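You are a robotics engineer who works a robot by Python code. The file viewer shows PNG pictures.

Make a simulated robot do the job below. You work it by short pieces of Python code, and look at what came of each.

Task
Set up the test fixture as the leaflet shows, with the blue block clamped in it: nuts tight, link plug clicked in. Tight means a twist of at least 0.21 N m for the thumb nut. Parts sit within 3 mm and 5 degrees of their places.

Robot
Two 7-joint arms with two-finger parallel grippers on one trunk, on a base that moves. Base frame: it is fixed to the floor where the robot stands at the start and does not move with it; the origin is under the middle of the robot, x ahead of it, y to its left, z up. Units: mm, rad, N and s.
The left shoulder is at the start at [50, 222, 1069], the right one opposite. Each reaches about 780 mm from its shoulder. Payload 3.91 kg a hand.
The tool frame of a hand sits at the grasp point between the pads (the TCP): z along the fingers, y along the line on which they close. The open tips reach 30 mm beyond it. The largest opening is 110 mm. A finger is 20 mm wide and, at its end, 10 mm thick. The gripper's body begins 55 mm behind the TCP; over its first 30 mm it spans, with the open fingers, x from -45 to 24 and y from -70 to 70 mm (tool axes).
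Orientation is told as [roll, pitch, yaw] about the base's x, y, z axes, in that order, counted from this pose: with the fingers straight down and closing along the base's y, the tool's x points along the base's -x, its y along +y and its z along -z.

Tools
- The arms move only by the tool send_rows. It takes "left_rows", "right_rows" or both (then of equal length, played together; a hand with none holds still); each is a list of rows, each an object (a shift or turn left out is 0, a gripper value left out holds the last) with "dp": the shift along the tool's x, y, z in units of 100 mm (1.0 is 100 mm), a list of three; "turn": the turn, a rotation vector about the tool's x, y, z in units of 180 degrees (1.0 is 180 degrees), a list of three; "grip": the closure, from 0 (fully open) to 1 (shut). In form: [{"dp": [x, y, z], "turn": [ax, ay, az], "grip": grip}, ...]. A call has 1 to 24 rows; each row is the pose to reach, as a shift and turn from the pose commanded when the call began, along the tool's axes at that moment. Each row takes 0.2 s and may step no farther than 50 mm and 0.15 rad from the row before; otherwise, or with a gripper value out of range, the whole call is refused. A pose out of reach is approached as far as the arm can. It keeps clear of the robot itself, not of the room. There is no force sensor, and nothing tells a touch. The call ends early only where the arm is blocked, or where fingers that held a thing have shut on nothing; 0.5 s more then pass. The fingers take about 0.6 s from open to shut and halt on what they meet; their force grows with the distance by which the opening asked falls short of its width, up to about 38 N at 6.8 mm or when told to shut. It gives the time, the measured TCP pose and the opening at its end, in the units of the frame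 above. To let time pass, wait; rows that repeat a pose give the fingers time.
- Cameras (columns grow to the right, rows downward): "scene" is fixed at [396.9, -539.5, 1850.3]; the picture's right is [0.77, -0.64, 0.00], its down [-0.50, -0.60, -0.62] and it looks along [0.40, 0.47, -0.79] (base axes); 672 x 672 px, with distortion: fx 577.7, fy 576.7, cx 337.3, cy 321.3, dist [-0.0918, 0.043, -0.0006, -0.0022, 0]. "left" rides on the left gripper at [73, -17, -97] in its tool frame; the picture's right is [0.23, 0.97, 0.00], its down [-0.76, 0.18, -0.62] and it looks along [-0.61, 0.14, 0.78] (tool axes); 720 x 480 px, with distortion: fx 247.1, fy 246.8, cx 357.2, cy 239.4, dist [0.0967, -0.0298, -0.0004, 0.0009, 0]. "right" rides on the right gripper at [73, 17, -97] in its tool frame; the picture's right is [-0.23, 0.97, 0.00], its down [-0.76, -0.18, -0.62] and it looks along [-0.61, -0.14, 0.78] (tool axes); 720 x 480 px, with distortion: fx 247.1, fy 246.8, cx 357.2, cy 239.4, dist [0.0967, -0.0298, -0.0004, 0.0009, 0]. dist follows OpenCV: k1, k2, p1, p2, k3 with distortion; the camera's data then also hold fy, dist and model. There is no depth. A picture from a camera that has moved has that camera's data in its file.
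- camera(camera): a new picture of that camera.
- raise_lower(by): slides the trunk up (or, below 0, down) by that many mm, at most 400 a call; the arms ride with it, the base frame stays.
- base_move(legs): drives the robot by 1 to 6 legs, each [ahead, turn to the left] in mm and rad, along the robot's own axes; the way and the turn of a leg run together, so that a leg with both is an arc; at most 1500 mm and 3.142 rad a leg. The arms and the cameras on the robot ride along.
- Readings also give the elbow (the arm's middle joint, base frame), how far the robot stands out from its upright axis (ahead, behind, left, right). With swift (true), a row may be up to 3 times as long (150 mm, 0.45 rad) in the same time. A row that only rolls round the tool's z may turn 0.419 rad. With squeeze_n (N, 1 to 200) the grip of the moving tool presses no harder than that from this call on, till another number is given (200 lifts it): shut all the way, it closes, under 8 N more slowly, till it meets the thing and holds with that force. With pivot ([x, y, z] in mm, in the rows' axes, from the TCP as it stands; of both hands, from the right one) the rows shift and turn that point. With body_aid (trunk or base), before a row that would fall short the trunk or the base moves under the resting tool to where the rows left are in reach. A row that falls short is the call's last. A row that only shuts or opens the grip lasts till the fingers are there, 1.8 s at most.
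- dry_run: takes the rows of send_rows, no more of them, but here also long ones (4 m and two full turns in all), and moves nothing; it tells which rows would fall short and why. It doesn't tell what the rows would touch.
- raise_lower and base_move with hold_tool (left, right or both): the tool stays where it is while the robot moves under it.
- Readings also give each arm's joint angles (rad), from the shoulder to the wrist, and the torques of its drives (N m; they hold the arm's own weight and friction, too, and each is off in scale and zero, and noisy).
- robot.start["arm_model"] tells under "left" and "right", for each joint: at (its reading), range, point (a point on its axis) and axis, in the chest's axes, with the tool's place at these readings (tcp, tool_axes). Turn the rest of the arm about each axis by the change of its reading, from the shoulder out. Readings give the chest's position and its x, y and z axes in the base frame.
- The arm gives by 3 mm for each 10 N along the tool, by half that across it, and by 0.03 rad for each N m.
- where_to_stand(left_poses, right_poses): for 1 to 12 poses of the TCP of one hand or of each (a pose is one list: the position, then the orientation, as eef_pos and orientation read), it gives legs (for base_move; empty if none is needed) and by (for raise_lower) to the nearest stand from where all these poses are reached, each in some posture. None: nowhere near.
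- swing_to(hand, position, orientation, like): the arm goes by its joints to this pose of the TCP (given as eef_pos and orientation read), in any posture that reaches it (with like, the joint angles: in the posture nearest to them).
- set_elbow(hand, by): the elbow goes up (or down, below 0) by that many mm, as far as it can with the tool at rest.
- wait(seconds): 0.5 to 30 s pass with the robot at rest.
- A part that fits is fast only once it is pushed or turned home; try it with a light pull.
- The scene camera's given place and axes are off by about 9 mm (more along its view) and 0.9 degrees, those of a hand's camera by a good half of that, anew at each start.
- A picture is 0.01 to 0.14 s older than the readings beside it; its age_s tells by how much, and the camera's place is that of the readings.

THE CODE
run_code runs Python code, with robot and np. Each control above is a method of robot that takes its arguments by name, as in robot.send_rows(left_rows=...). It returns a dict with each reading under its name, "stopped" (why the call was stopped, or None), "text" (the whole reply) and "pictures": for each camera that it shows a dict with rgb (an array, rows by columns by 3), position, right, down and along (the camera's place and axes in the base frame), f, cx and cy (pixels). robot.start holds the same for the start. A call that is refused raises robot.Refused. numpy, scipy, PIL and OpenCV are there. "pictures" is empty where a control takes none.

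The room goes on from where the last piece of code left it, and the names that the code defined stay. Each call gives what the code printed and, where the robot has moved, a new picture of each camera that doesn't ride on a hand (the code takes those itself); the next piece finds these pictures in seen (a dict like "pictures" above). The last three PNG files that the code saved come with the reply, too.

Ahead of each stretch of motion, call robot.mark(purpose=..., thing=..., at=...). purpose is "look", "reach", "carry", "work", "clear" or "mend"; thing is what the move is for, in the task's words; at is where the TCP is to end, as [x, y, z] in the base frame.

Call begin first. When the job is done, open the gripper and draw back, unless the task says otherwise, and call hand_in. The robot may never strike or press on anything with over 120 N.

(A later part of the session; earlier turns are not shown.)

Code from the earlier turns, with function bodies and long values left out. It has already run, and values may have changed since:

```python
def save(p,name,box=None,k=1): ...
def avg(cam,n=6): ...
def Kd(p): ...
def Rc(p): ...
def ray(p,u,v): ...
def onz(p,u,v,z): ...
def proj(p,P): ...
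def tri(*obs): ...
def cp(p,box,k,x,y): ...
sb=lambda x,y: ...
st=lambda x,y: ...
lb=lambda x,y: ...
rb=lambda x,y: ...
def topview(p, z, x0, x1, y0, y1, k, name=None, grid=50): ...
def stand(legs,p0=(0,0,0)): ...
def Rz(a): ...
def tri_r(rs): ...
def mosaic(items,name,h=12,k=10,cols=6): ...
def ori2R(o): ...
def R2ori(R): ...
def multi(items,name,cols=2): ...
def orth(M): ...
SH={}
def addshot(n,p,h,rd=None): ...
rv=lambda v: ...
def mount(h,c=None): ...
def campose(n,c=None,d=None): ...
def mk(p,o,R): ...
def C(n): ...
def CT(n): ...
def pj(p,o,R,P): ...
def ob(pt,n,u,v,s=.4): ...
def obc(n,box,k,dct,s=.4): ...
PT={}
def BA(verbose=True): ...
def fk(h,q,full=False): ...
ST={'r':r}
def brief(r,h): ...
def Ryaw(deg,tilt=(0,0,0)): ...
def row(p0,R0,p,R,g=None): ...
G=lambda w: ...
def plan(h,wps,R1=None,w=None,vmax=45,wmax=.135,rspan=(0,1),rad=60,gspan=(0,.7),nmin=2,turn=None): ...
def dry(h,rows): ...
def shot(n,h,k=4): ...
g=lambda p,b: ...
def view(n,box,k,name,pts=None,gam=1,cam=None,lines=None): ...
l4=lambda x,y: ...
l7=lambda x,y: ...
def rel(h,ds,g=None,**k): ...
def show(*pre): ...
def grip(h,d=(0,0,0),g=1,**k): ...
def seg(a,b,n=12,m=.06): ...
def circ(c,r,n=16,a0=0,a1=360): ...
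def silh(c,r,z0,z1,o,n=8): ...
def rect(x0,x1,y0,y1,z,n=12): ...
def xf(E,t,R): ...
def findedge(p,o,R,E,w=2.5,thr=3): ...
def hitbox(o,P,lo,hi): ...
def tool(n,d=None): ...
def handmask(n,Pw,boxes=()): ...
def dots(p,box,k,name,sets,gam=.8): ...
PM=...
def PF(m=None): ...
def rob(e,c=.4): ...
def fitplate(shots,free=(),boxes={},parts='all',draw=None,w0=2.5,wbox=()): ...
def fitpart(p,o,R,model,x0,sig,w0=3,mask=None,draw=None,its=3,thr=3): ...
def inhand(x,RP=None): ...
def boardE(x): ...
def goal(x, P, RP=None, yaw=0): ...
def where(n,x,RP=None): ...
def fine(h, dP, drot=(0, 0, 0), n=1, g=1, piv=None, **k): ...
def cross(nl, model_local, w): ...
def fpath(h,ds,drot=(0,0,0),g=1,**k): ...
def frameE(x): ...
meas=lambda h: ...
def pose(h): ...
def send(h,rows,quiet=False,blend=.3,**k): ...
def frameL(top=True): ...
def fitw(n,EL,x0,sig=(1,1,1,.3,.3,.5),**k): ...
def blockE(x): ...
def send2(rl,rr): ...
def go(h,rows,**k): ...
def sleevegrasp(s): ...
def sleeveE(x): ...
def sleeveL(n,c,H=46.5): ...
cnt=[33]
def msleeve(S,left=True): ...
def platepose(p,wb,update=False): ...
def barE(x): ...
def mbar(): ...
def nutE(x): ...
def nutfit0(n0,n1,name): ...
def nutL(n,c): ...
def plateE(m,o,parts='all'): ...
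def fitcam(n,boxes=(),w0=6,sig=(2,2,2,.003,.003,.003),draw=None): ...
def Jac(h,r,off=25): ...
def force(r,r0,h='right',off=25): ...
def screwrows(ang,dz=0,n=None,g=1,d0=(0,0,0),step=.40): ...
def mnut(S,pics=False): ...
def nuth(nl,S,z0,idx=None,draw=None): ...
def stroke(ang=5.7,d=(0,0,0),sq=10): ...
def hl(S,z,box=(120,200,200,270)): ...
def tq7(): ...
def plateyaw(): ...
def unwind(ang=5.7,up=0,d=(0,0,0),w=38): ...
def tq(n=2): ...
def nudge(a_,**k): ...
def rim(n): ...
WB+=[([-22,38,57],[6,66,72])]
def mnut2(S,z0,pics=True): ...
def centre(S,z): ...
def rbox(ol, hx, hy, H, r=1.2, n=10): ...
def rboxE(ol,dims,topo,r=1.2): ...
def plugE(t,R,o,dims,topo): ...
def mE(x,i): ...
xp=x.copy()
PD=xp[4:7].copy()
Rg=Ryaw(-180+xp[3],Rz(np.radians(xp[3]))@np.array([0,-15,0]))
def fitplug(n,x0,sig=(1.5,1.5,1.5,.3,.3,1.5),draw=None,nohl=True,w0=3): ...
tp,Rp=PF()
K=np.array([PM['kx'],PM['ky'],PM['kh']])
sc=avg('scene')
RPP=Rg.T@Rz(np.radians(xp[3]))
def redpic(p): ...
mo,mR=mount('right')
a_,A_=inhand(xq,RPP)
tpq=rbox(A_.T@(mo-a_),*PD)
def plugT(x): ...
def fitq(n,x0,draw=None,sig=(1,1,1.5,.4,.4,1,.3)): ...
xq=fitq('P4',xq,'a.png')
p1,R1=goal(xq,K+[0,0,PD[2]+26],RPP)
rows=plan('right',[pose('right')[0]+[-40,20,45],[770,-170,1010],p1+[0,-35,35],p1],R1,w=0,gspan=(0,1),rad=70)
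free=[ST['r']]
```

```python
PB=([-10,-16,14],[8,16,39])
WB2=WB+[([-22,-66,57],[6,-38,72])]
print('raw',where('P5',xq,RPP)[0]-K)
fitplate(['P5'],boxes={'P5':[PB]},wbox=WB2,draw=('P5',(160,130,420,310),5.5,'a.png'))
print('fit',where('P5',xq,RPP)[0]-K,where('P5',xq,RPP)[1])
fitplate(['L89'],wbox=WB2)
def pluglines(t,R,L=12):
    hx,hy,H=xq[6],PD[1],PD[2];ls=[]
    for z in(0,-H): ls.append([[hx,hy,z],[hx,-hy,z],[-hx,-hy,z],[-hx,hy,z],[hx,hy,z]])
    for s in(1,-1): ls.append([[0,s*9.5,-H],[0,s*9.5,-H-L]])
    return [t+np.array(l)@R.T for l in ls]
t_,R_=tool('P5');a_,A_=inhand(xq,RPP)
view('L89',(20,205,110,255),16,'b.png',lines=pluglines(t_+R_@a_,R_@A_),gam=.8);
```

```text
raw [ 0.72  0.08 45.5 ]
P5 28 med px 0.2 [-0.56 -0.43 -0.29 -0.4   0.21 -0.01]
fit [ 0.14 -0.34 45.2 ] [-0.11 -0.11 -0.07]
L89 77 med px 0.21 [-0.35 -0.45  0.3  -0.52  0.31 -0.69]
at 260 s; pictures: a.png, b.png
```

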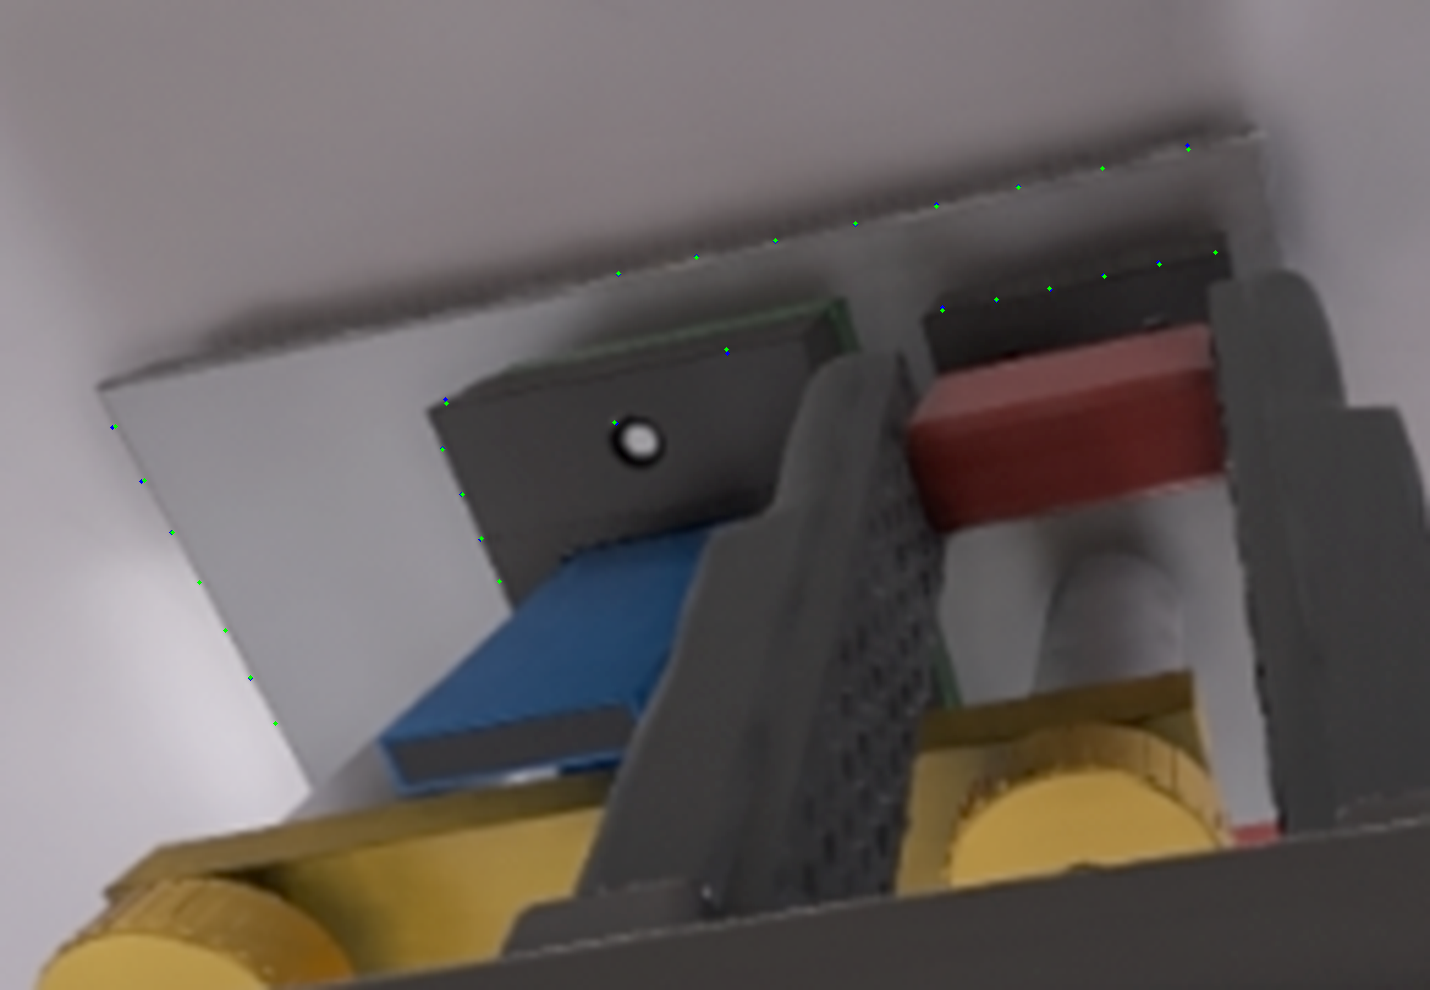

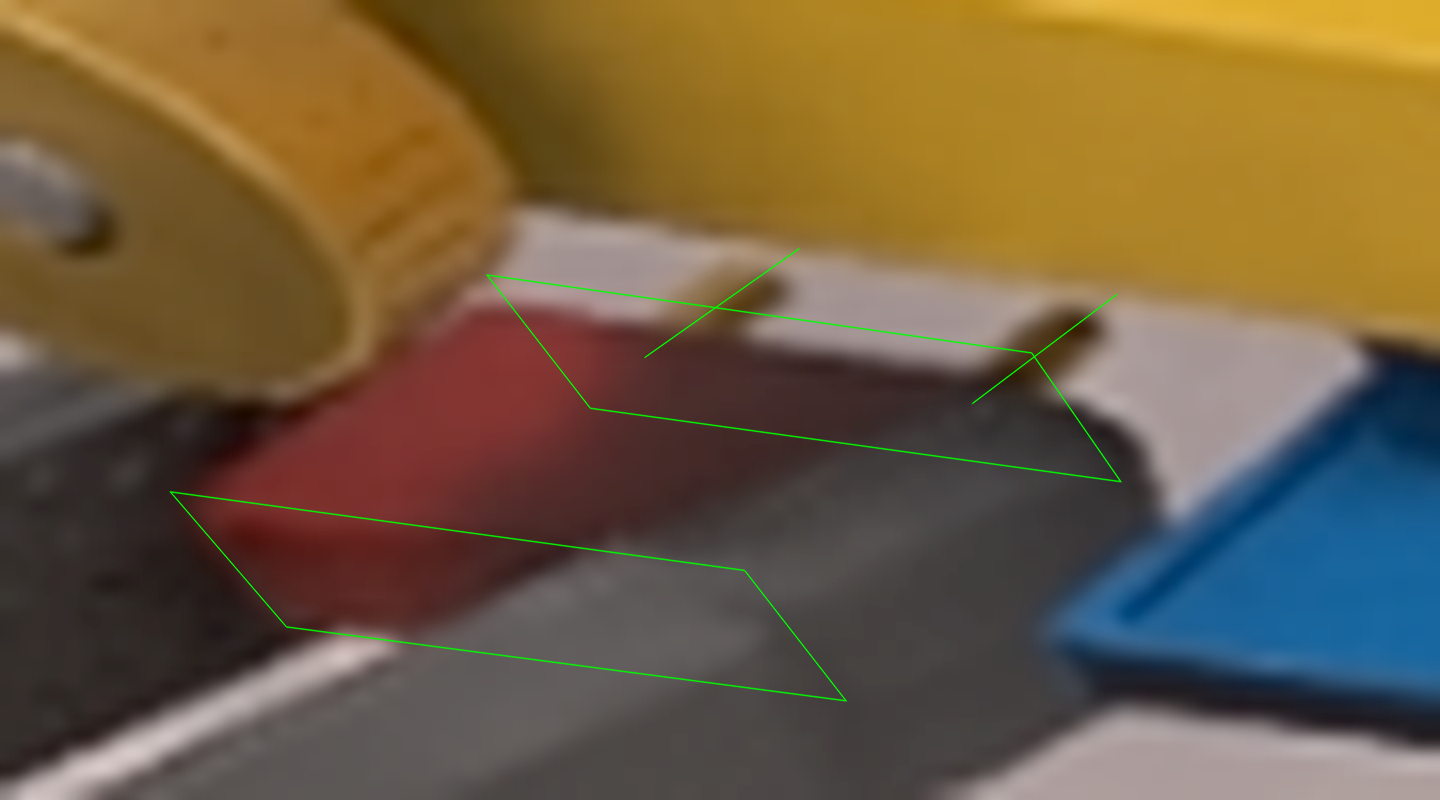

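```python
def socklines():
    tp,Rp=PF();a,b=PM['ka'],PM['kb'];ls=[]
    for z in(0,-PM['kh']): ls.append(K+np.array([[a,b,z],[a,-b,z],[-a,-b,z],[-a,b,z],[a,b,z]]))
    an=np.linspace(0,2*np.pi,25)
    for s in(1,-1): ls.append(K+np.c_[2.1*np.cos(an),s*PM['hd']+2.1*np.sin(an),0*an])
    ls.append(np.c_[37+PM['fx']+3.25*np.cos(an),PM['fy']-.2+3.25*np.sin(an),0*an+PM['fz']])
    ls.append(np.array([[0,-PM['hyr'],0],[PM['hx'],-PM['hyr'],0],[PM['hx'],0,0],[PM['hx'],PM['hy'],0]]))
    return [tp+l@Rp.T for l in ls]
SH['P5']['p']['rgb']=avg('right',16)['rgb']
def enh(n,lo=10,hi=110):
    c=dict(C(n));c['rgb']=np.clip((c['rgb'].astype(float)-lo)*255/(hi-lo),0,255).astype(np.uint8);return c
view('P5',(260,140,400,230),11,'a.png',cam=enh('P5'));view('P5',(260,140,400,230),11,'b.png',cam=enh('P5'),lines=socklines());
```

```text
at 260 s; pictures: a.png, b.png
```

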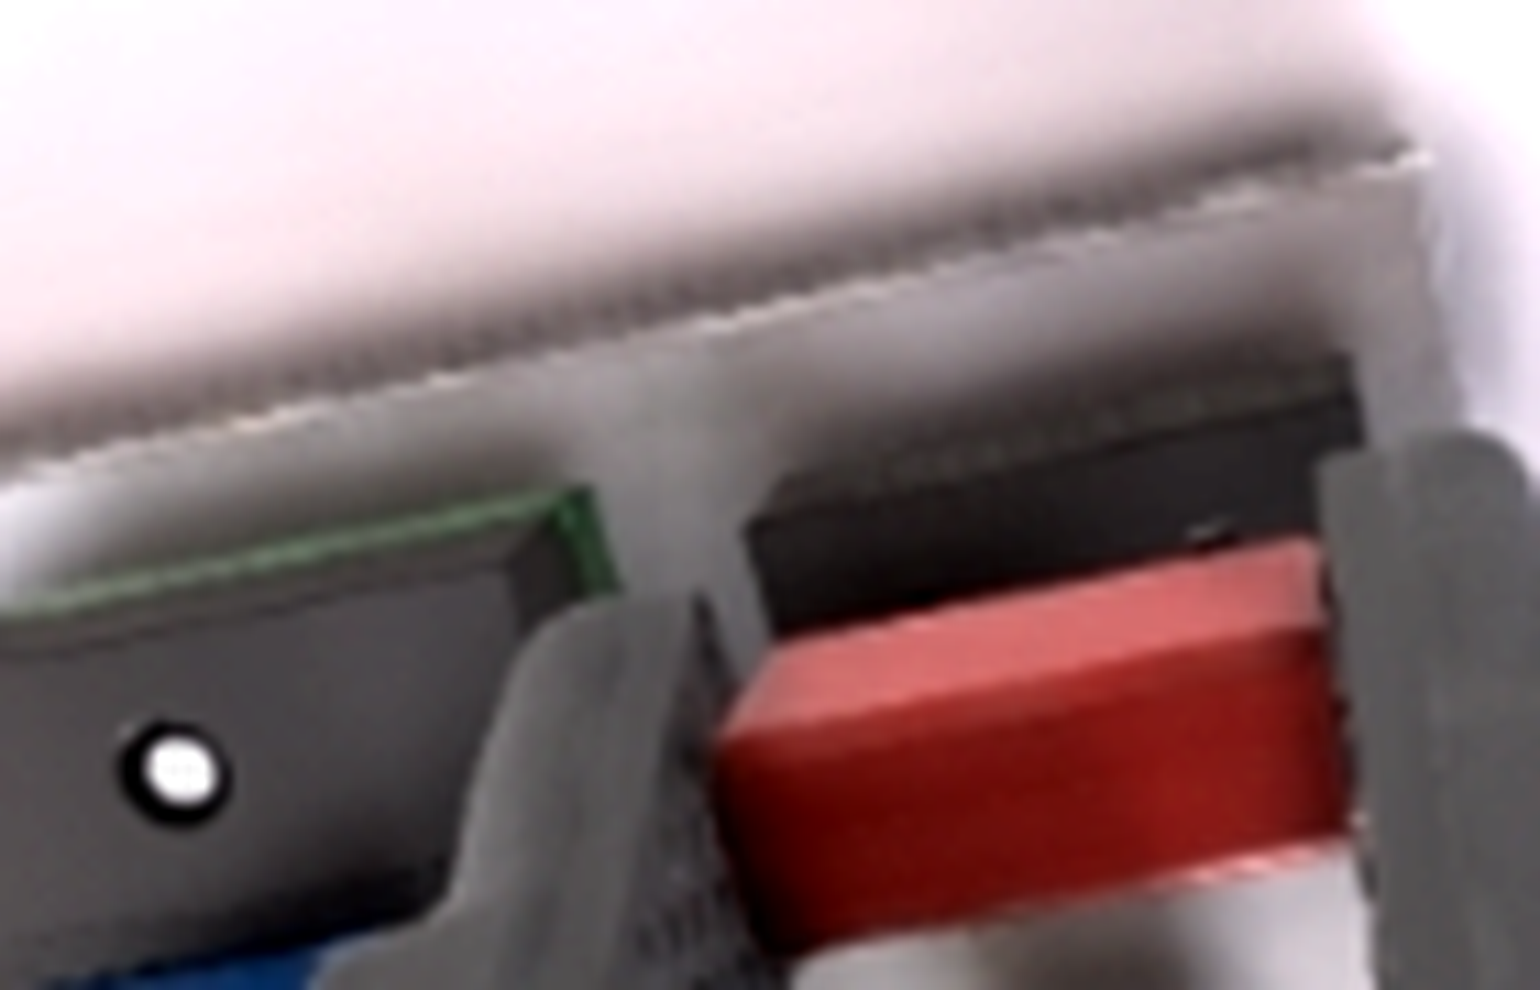

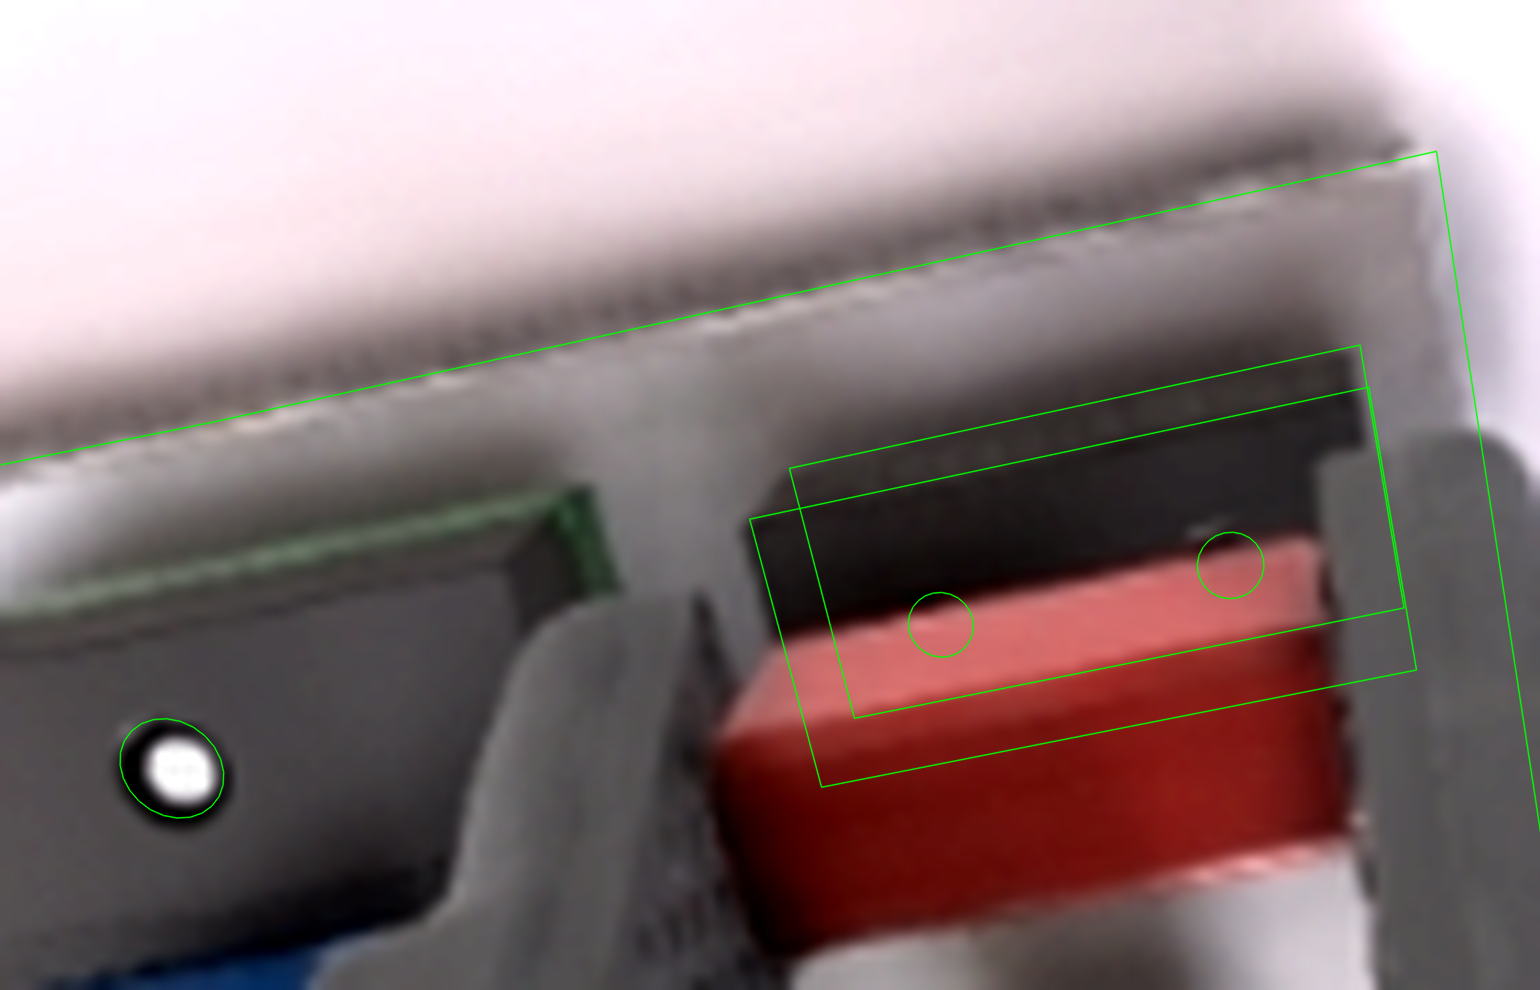

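```python
def mplug(n,pics=True,fit=True):
    if fit: fitplate([n],boxes={n:[PB]},wbox=WB2)
    tp,Rp=PF();a,b=PM['ka'],PM['kb']
    E=np.vstack([seg([a,-b+1,0],[a,b-1,0],24),seg([a-.5,b,0],[a-5,b,0],6),seg([a,-b,-13],[a,-b,0],4),seg([a,-b,0],[a-1.5,-b,0],2)])
    p=dict(SH[n]['p']);p['rgb']=np.clip(p['rgb'].astype(float)*2.5,0,255).astype(np.uint8)
    s=fitpart(p,*campose(n),lambda x:xf(xf(E,K+[x[0],x[1],0],Rz(np.radians(x[2]))),tp,Rp),[0,0,0],[1,1,.3],w0=1.5,draw=((300,150,400,230),12,'a.png') if pics else None)
    xx=fitq(n,xq);w=where(n,xq,RPP);w2=where(n,xx,RPP)
    tip=w[0]+rv(np.radians(w[1]))@[0,0,-31.5]-K-[s[0],s[1],0]
    print(n,'pin tips rel. holes',tip,'rot',w[1],'shift in hand',(xx-xq)[:3],'F',force(ST['r'],free));return tip
tip=mplug('P5',False)
d=np.array([-tip[0],-tip[1],0])
fpath('right',[d+[0,0,-4],d+[0,0,-9],d+[0,0,-11.5]],blend=0)
shot('P6','right',16);tip=mplug('P6')
```

```text
P5 26 med px 0.17 [-0.57 -0.43 -0.28 -0.4   0.19  0.01]
  n 36 / 36 med px 0.14 x [0.06 0.62 0.08]
  n 44 / 56 med px 0.11 x [ 1.62  0.2  16.63 -0.09  0.22  0.66  5.73]
P5 pin tips rel. holes [ 0.13 -1.02 13.71] rot [-0.11 -0.11 -0.07] shift in hand [0.18 0.2  0.75] F [0. 0. 0. 0.]
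t 261.2 None right [721.9, 39.4, 951.5] [0.0, 0.258, -3.11] w 30.6 err [-0.1 -1.1  0.2] [ 0. -1.  1.] 
  q [1.232, 1.15, -1.262, 2.159, -1.929, 1.73, 1.89] tq [7.93, 2.82, 5.44, 0.57, -0.38, -0.03, 0.0]
P6 24 med px 0.18 [-0.49  0.14  0.06 -0.08  0.19  0.04]
  n 35 / 36 med px 0.1 x [-0.02  0.17  0.12]
  n 43 / 56 med px 0.1 x [ 1.66  0.11 16.5  -0.08  0.27  0.49  5.72]
P6 pin tips rel. holes [0.3  0.48 3.79] rot [-0.07 -0.08 -0.01] shift in hand [0.22 0.11 0.63] F [ 0.01  0.02 -0.58 -0.06]
at 261 s; pictures: scene, a.png
```

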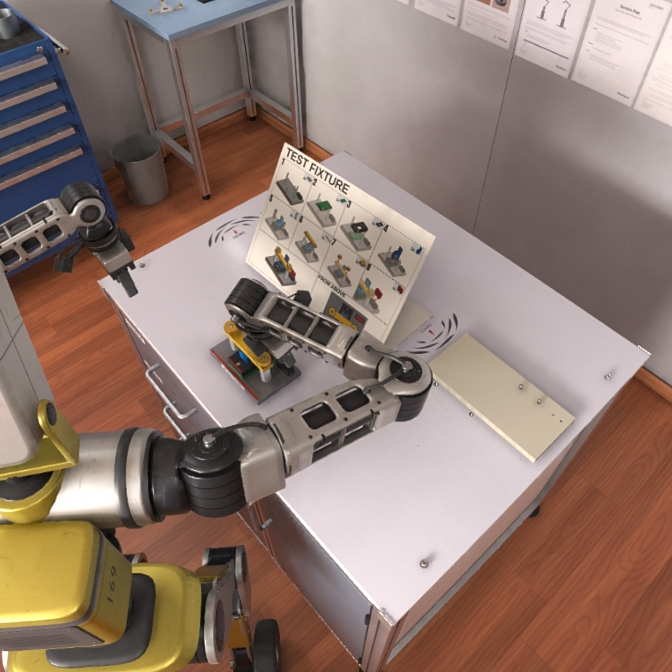

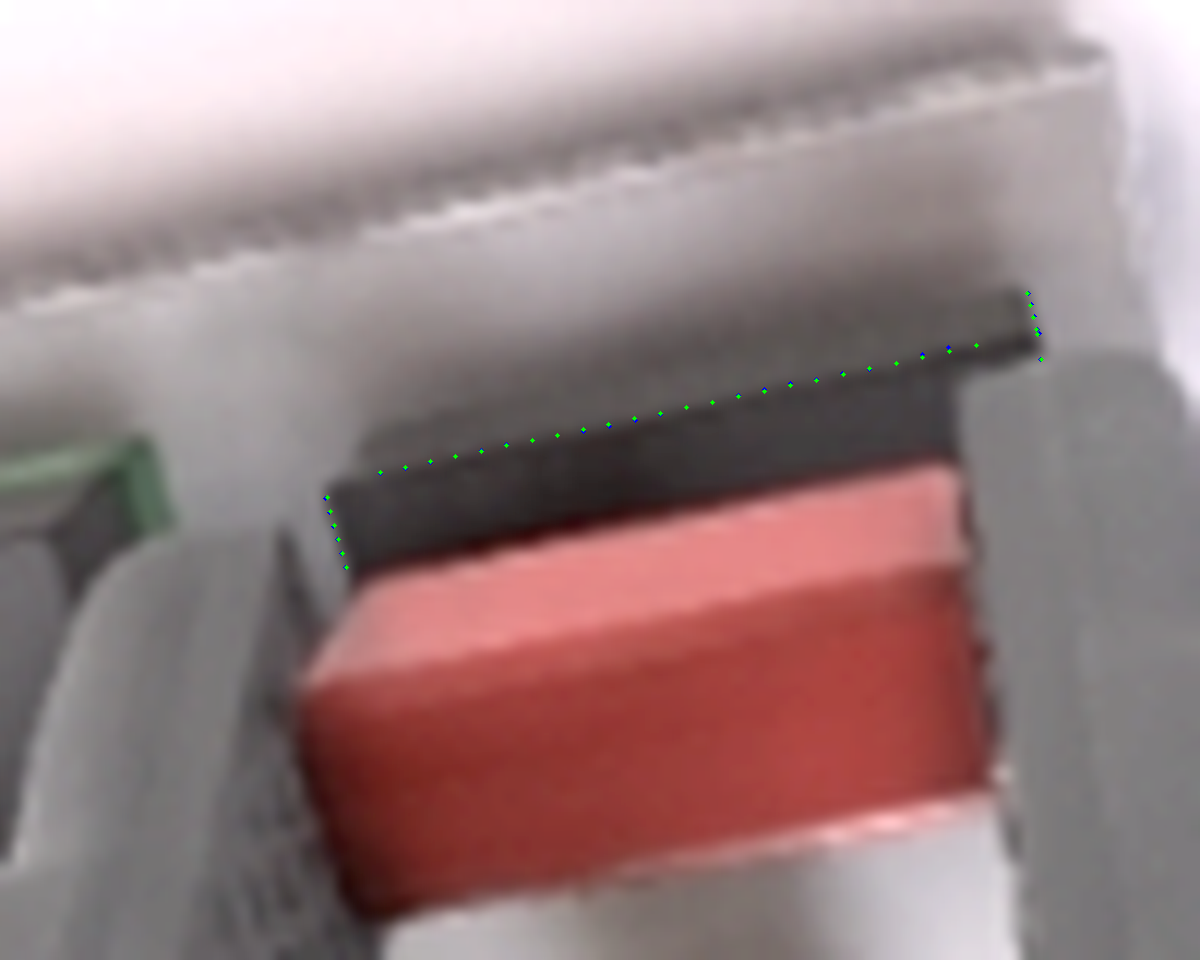

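```python
free.append(ST['r'])
d=np.array([-.25,-.35,0])
fpath('right',[d+[0,0,-2.5],d+[0,0,-5],d+[0,0,-7.5]],blend=0)
shot('P7','right',16);tip=mplug('P7')
shot('L90','left');fitplate(['L90'],wbox=WB2);t_,R_=tool('P7')
view('L90',(20,195,110,250),14,'b.png',lines=pluglines(t_+R_@a_,R_@A_,9.7),gam=.8);
```

```text
t 262.0 None right [722.1, 39.7, 943.4] [0.002, 0.258, -3.11] w 30.6 err [ 0.3 -0.4 -0.4] [-2. -1.  1.] 
  q [1.215, 1.15, -1.271, 2.157, -1.948, 1.714, 1.892] tq [7.91, 2.38, 5.64, 0.21, -0.26, 0.03, 0.02]
P7 32 med px 0.32 [-0.47 -0.44 -0.29 -0.47  0.15 -0.14]
  n 32 / 36 med px 0.12 x [-0.15 -0.16  0.17]
  n 44 / 56 med px 0.1 x [ 1.71  0.09 16.42 -0.1   0.29  0.34  5.72]
P7 pin tips rel. holes [ 0.49  0.25 -3.84] rot [-0.16 -0.1  -0.06] shift in hand [0.27 0.09 0.55] F [-0.39 -0.28  0.09 -0.06]
L90 76 med px 0.23 [-0.44 -0.51  0.26 -0.53  0.4  -0.8 ]
at 262 s; pictures: scene, a.png, b.png
```

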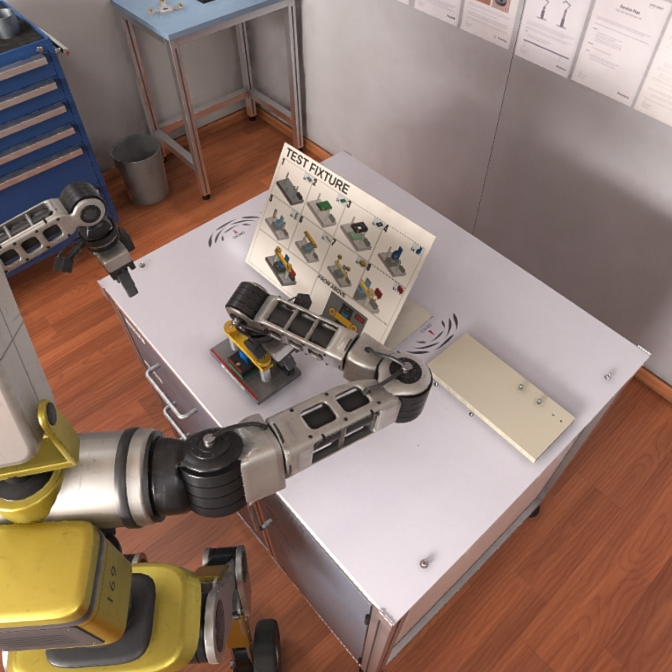

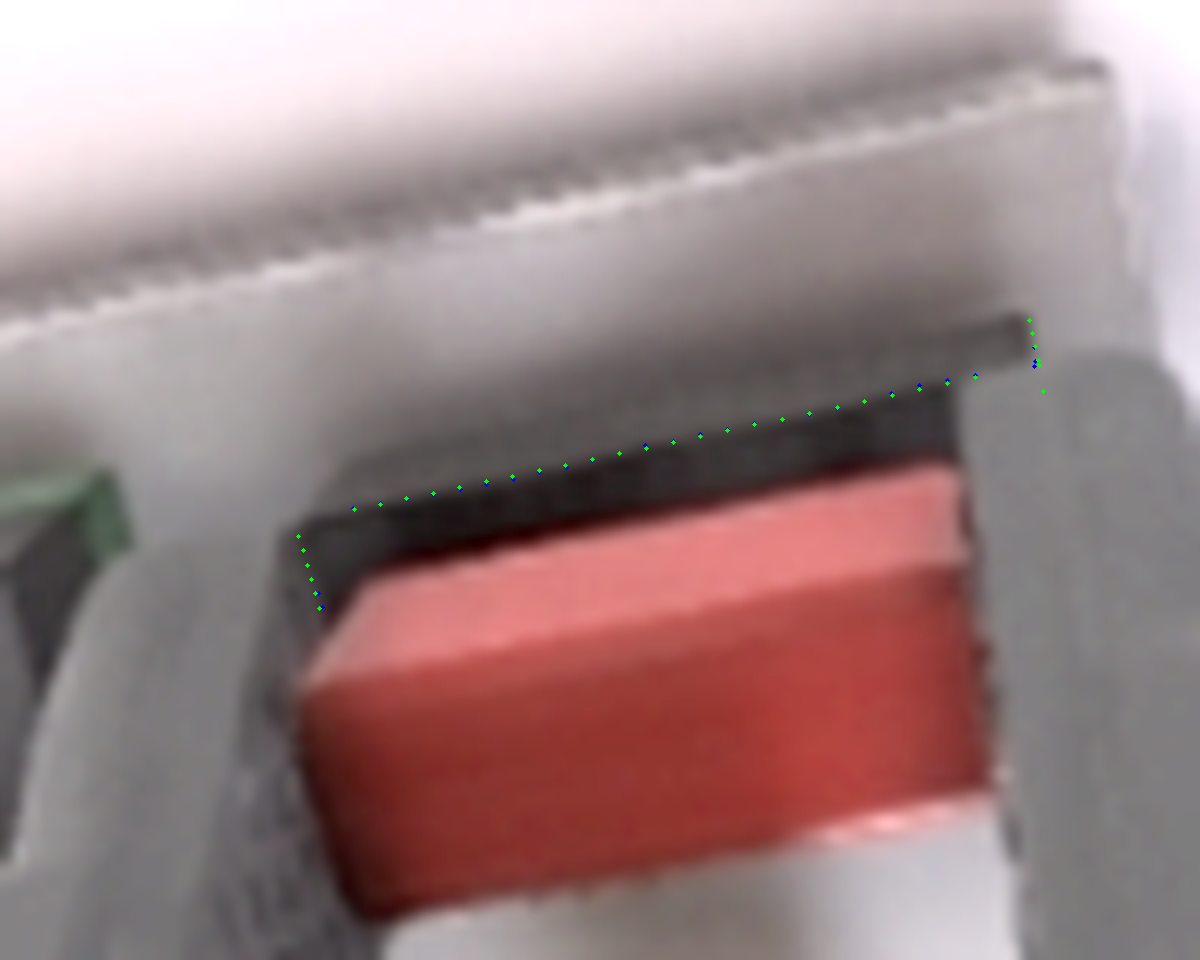

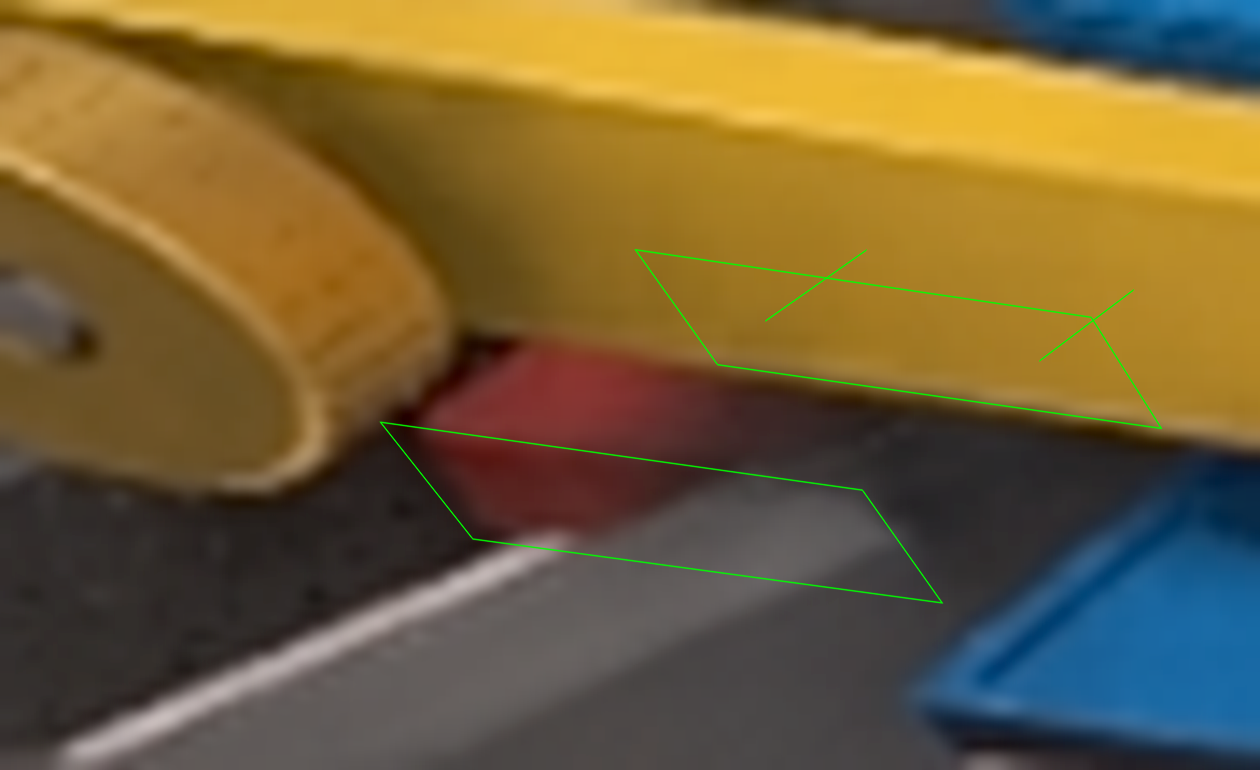

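```python
free.append(ST['r'])
robot.mark(purpose='work',thing='link plug',at=[722,39.7,937])
d=np.array([-.2,0,0])
fpath('right',[d+[0,0,-3],d+[0,0,-6],d+[0,0,-8.5]],blend=0)
shot('P8','right',16);tip=mplug('P8')
```

```text
t 262.9 None right [721.2, 40.3, 938.5] [0.0, 0.265, -3.114] w 30.6 err [-0.4  0.2  3.2] [ 0. -8. -3.] 
  q [1.204, 1.148, -1.279, 2.161, -1.969, 1.705, 1.899] tq [6.79, 2.3, 4.67, -0.18, -0.22, -0.18, -0.03]
P8 24 med px 0.09 [-0.32 -0.36 -0.35 -0.39  0.09 -0.04]
  n 34 / 36 med px 0.07 x [-0.29  0.75  0.05]
  n 43 / 56 med px 0.08 x [ 1.66  0.06 16.5  -0.06  0.26  0.54  5.76]
P8 pin tips rel. holes [ 0.14 -0.3  -9.1 ] rot [-0.03 -0.52 -0.16] shift in hand [0.22 0.06 0.62] F [ 0.44  0.64 -4.18  0.01]
at 263 s; pictures: scene, a.png
```

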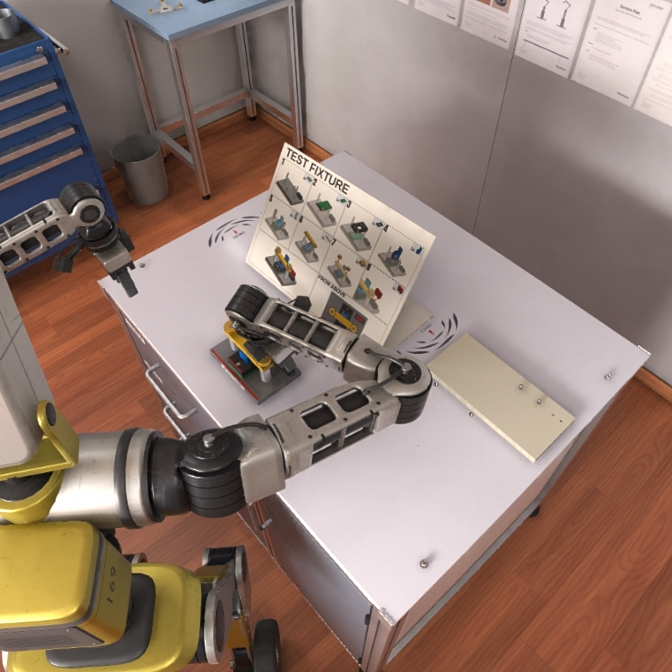

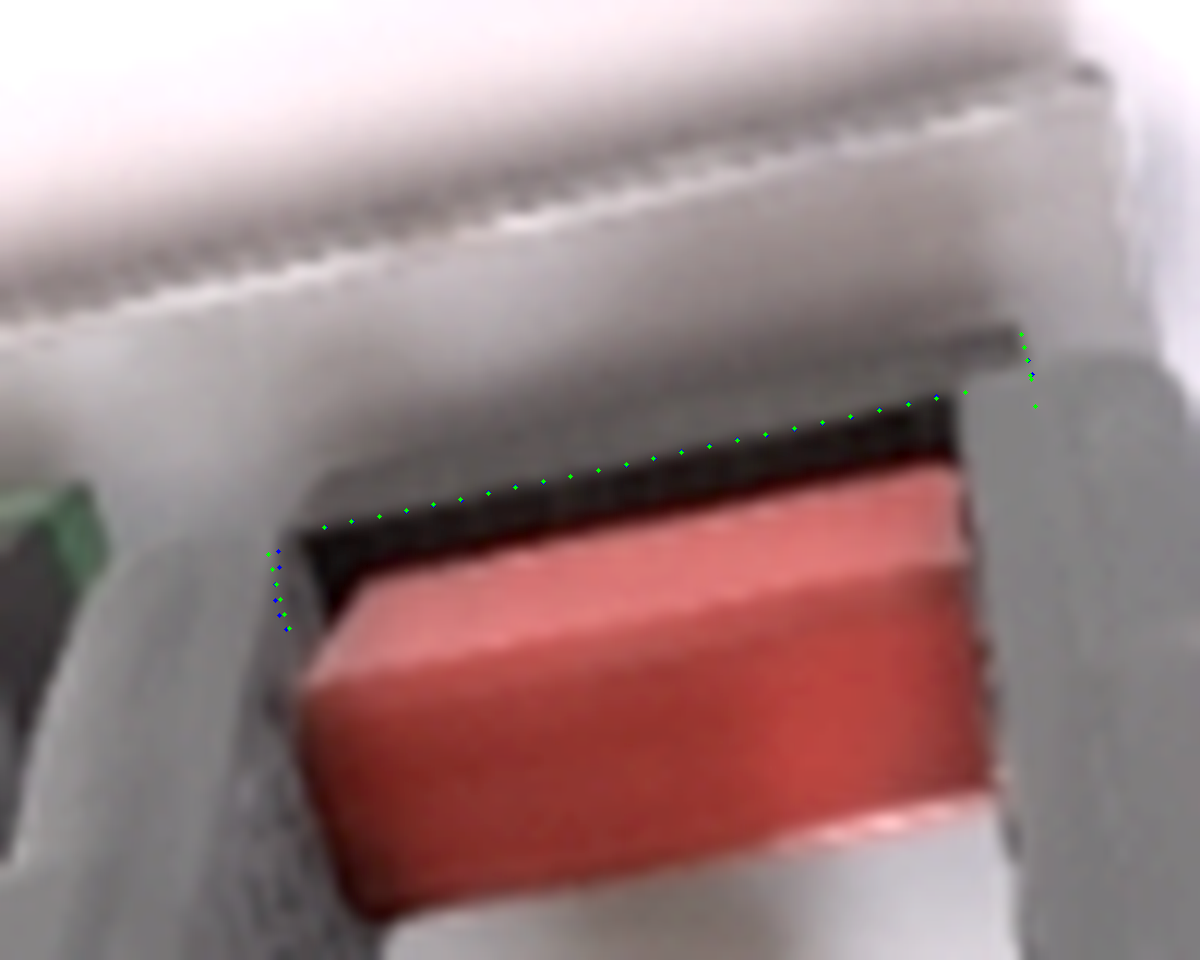

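```python
shot('L91','left',8)
log=[]
def pstep(dz,dx=0):
    r=fpath('right',[[dx/2,0,dz/2],[dx,0,dz]],blend=0,quiet=True)
    n='P%d'%cnt[0];nl='L%d'%cnt[0];cnt[0]+=1;shot(n,'right',8);shot(nl,'left',8)
    import io,contextlib
    with contextlib.redirect_stdout(io.StringIO()):
        fitplate([n],boxes={n:[PB]},wbox=WB2);xx=fitq(n,xq)
    w=where(n,xq,RPP)
    print(n,r['stopped'],'TCP',r['right_eef_pos'],'cmd',pose('right')[0][2].round(1),'top',w[0]-K,'rot',w[1],'inhand',(xx-xq)[:3],'F',force(r,free),'w',r['right_grip_width']);log.append(n)
cnt[0]=100
pstep(-3);pstep(-3)
```

```text
P100 None TCP [721.2, 40.2, 938.5] cmd 932.3 top [-0.48  0.45 22.44] rot [ 0.02 -0.61 -0.16] inhand [0.17 0.14 0.7 ] F [ -0.81   0.81 -10.16  -0.  ] w 30.6
P101 None TCP [721.2, 40.2, 938.4] cmd 929.3 top [-0.23 -0.03 22.95] rot [ 0.06 -0.67 -0.17] inhand [0.24 0.12 0.56] F [  0.81   3.   -18.77  -0.03] w 30.6
at 264 s; pictures: scene
```

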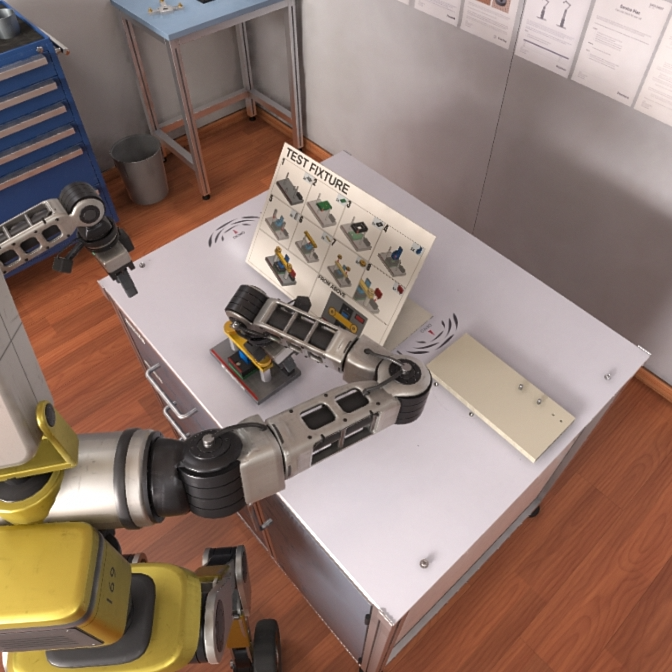

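```python
pstep(-3.5)
multi([(SH[n]['p'],(300,160,400,230),7) for n in ['P8',log[-1]]]+[(SH[n]['p'],(30,200,100,249),10) for n in ['L91','L'+log[-1][1:]]],'a.png',2)
```

```text
P102 None TCP [721.1, 40.2, 938.4] cmd 925.8 top [ 0.54 -0.05 23.  ] rot [ 0.06 -0.79 -0.17] inhand [0.18 0.19 0.68] F [  0.55   3.91 -24.74  -0.08] w 30.6
at 265 s; pictures: scene, a.png
```

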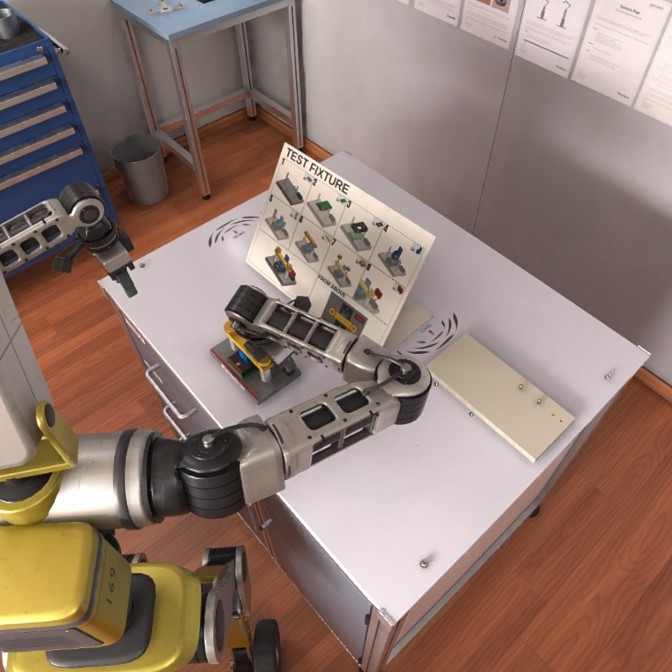

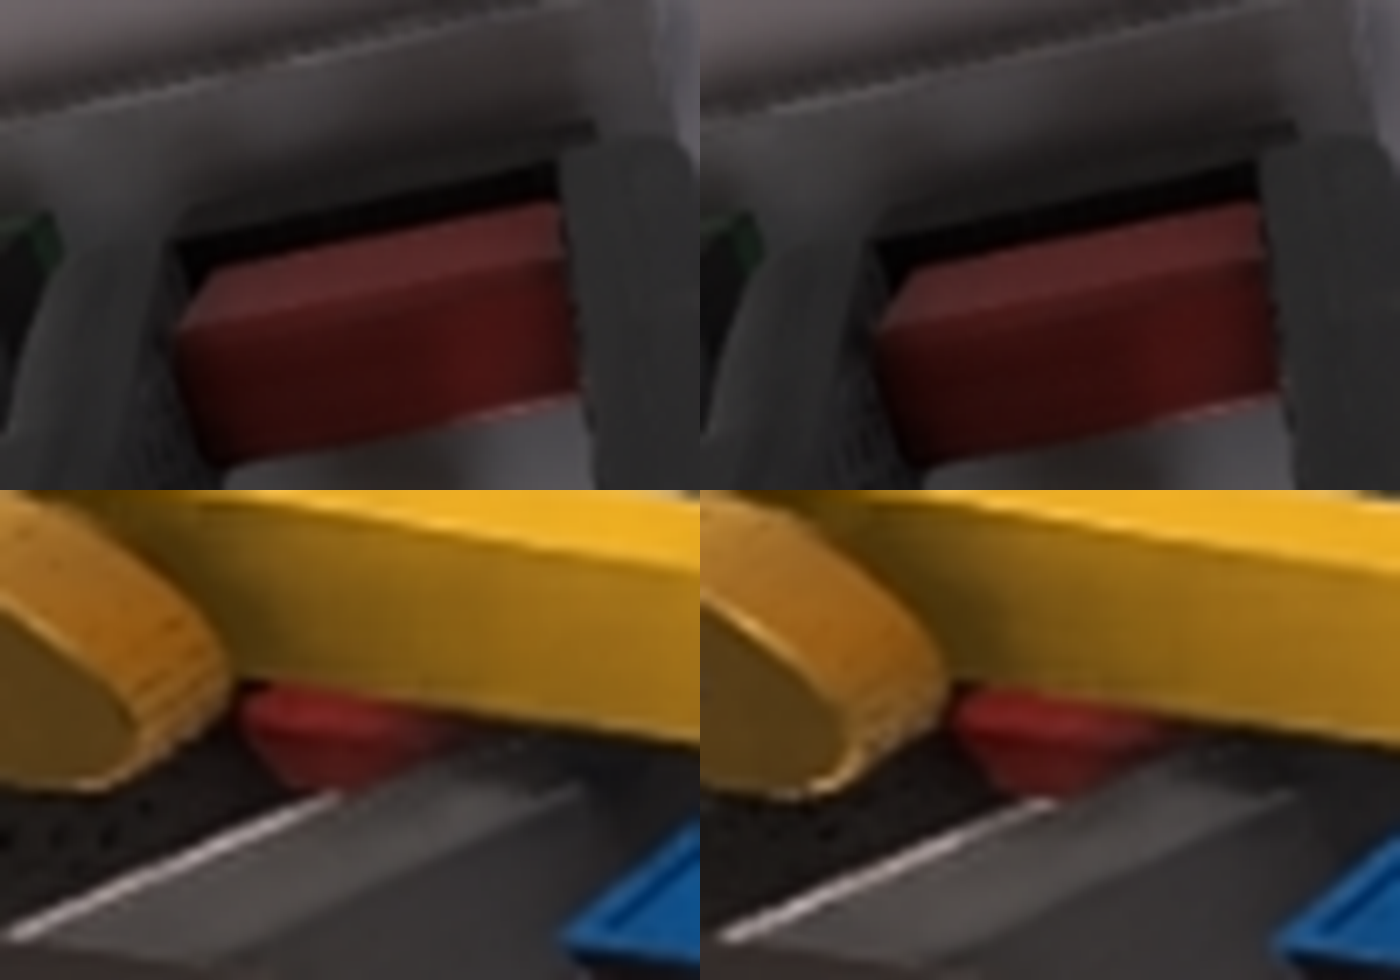

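```python
fpath('right',[[0,0,5],[0,0,10],[0,0,13.5],[0,0,15.1]],blend=0)
n='P%d'%cnt[0];nl='L%d'%cnt[0];cnt[0]+=1;shot(n,'right',8);shot(nl,'left',8);log.append(n)
print(force(ST['r'],free));xx=fitq(n,xq)
multi([(SH[k]['p'],(300,160,400,230),7) for k in ['P8',n]]+[(SH[k]['p'],(30,200,100,249),10) for k in ['L91',nl]],'a.png',2)
```

```text
t 265.9 None right [721.3, 40.3, 938.5] [0.001, 0.265, -3.114] w 30.6 err [-0.3  0.2 -2.4] [-1. -8. -3.] 
  q [1.203, 1.15, -1.272, 2.162, -1.967, 1.709, 1.901] tq [9.36, 3.36, 7.46, 0.99, -0.34, 0.18, -0.16]
[-1.2  -1.07  6.65  0.14]
  n 43 / 56 med px 0.08 x [ 1.65  0.11 16.5  -0.05  0.27  0.46  5.76]
at 266 s; pictures: scene, a.png
```

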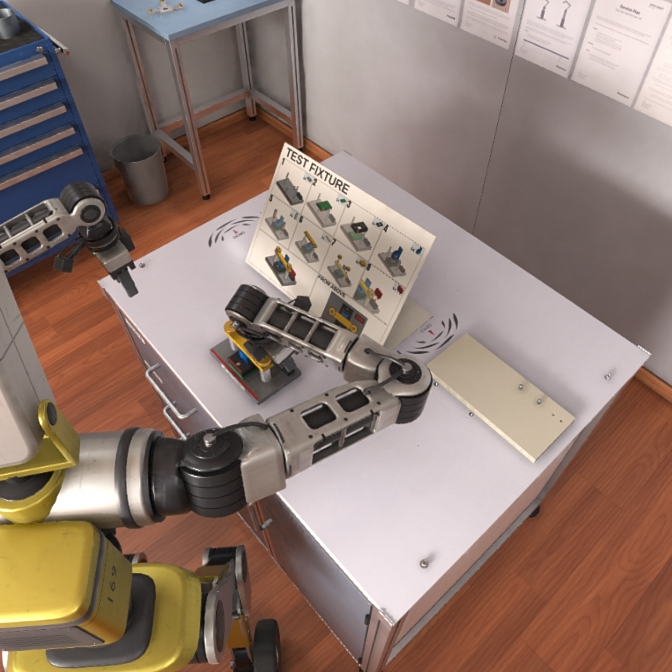

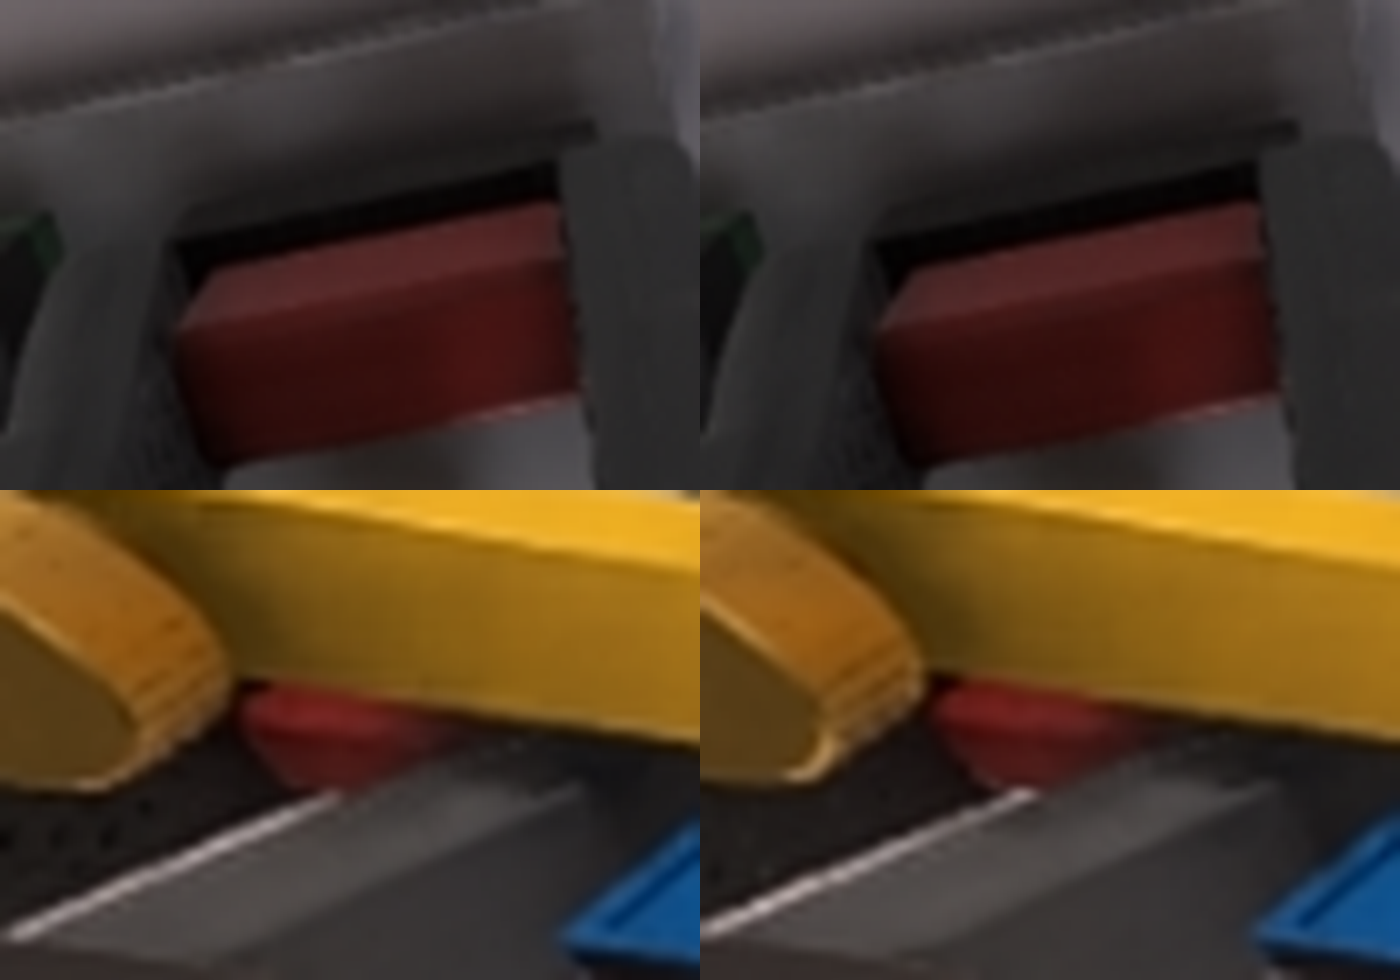

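```python
tp,Rp=PF()
o,R=campose('L89');c0=K+np.array([.2,-.5,44.6]);print(Rp.T@(o-tp)-c0)
tl=rbox(Rp.T@(o-tp)-c0,*PD)
for r_ in(1.0,1.5):
    md=lambda x:xf(xf(rboxE(Rp.T@(o-tp)-x[:3],[5.6,15.6,x[3]],tl,r_),x[:3],np.eye(3)),tp,Rp)
    E=md(np.r_[c0,21.8]);El=(E[:,:3]-tp)@Rp-c0
    m=(El[:,1]<4)
    xx=fitpart(redpic(SH['L89']['p']) if 0 else SH['L89']['p'],o,R,md,np.r_[c0,21.8],[.05,.05,3,3],w0=2,mask=lambda P:m,draw=((20,205,110,255),16,'a.png'))
    print(r_,xx[:3]-K,'bottom',xx[2]-K[2]-xx[3])
print({k:np.round(v,1) for k,v in PT.items() if 880<v[2]<888})
# local check of the left camera: fin top and bar edge
view('L89',(20,190,150,270),11,'b.png',lines=[tp+np.array(l)@Rp.T for l in [[[16.7,-13.2,73],[23,-13.2,73],[23,13.2,73],[16.7,13.2,73],[16.7,-13.2,73]],[[4,-66,57],[4,66,57]],[[-20,-66,57],[-20,0,57],[-20,66,57]]]],gam=.8);
```

```text
[-240.26  274.96  192.11]
  n 26 / 56 med px 0.23 x [ 35.02 -58.3   61.86  20.88]
1.0 [ 0.2 -0.5 45.6] bottom 24.723157771945488
  n 25 / 56 med px 0.16 x [ 35.02 -58.3   62.1   21.39]
1.5 [ 0.2  -0.5  45.85] bottom 24.452897885038233
{'pFL': array([633.1, 179.1, 884.1]), 'pBL': array([742.6, 182.8, 884.1]), 'pFR': array([638.9,  10.5, 884.1]), 'pBR': array([747.7,  14. , 884.1]), 'tFL': array([ 948.1, -137.1,  884.2]), 'tBL': array([1077.6, -132.5,  884.2]), 'tFR': array([ 957.5, -415.6,  884.2])}
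at 266 s; pictures: a.png, b.png
```

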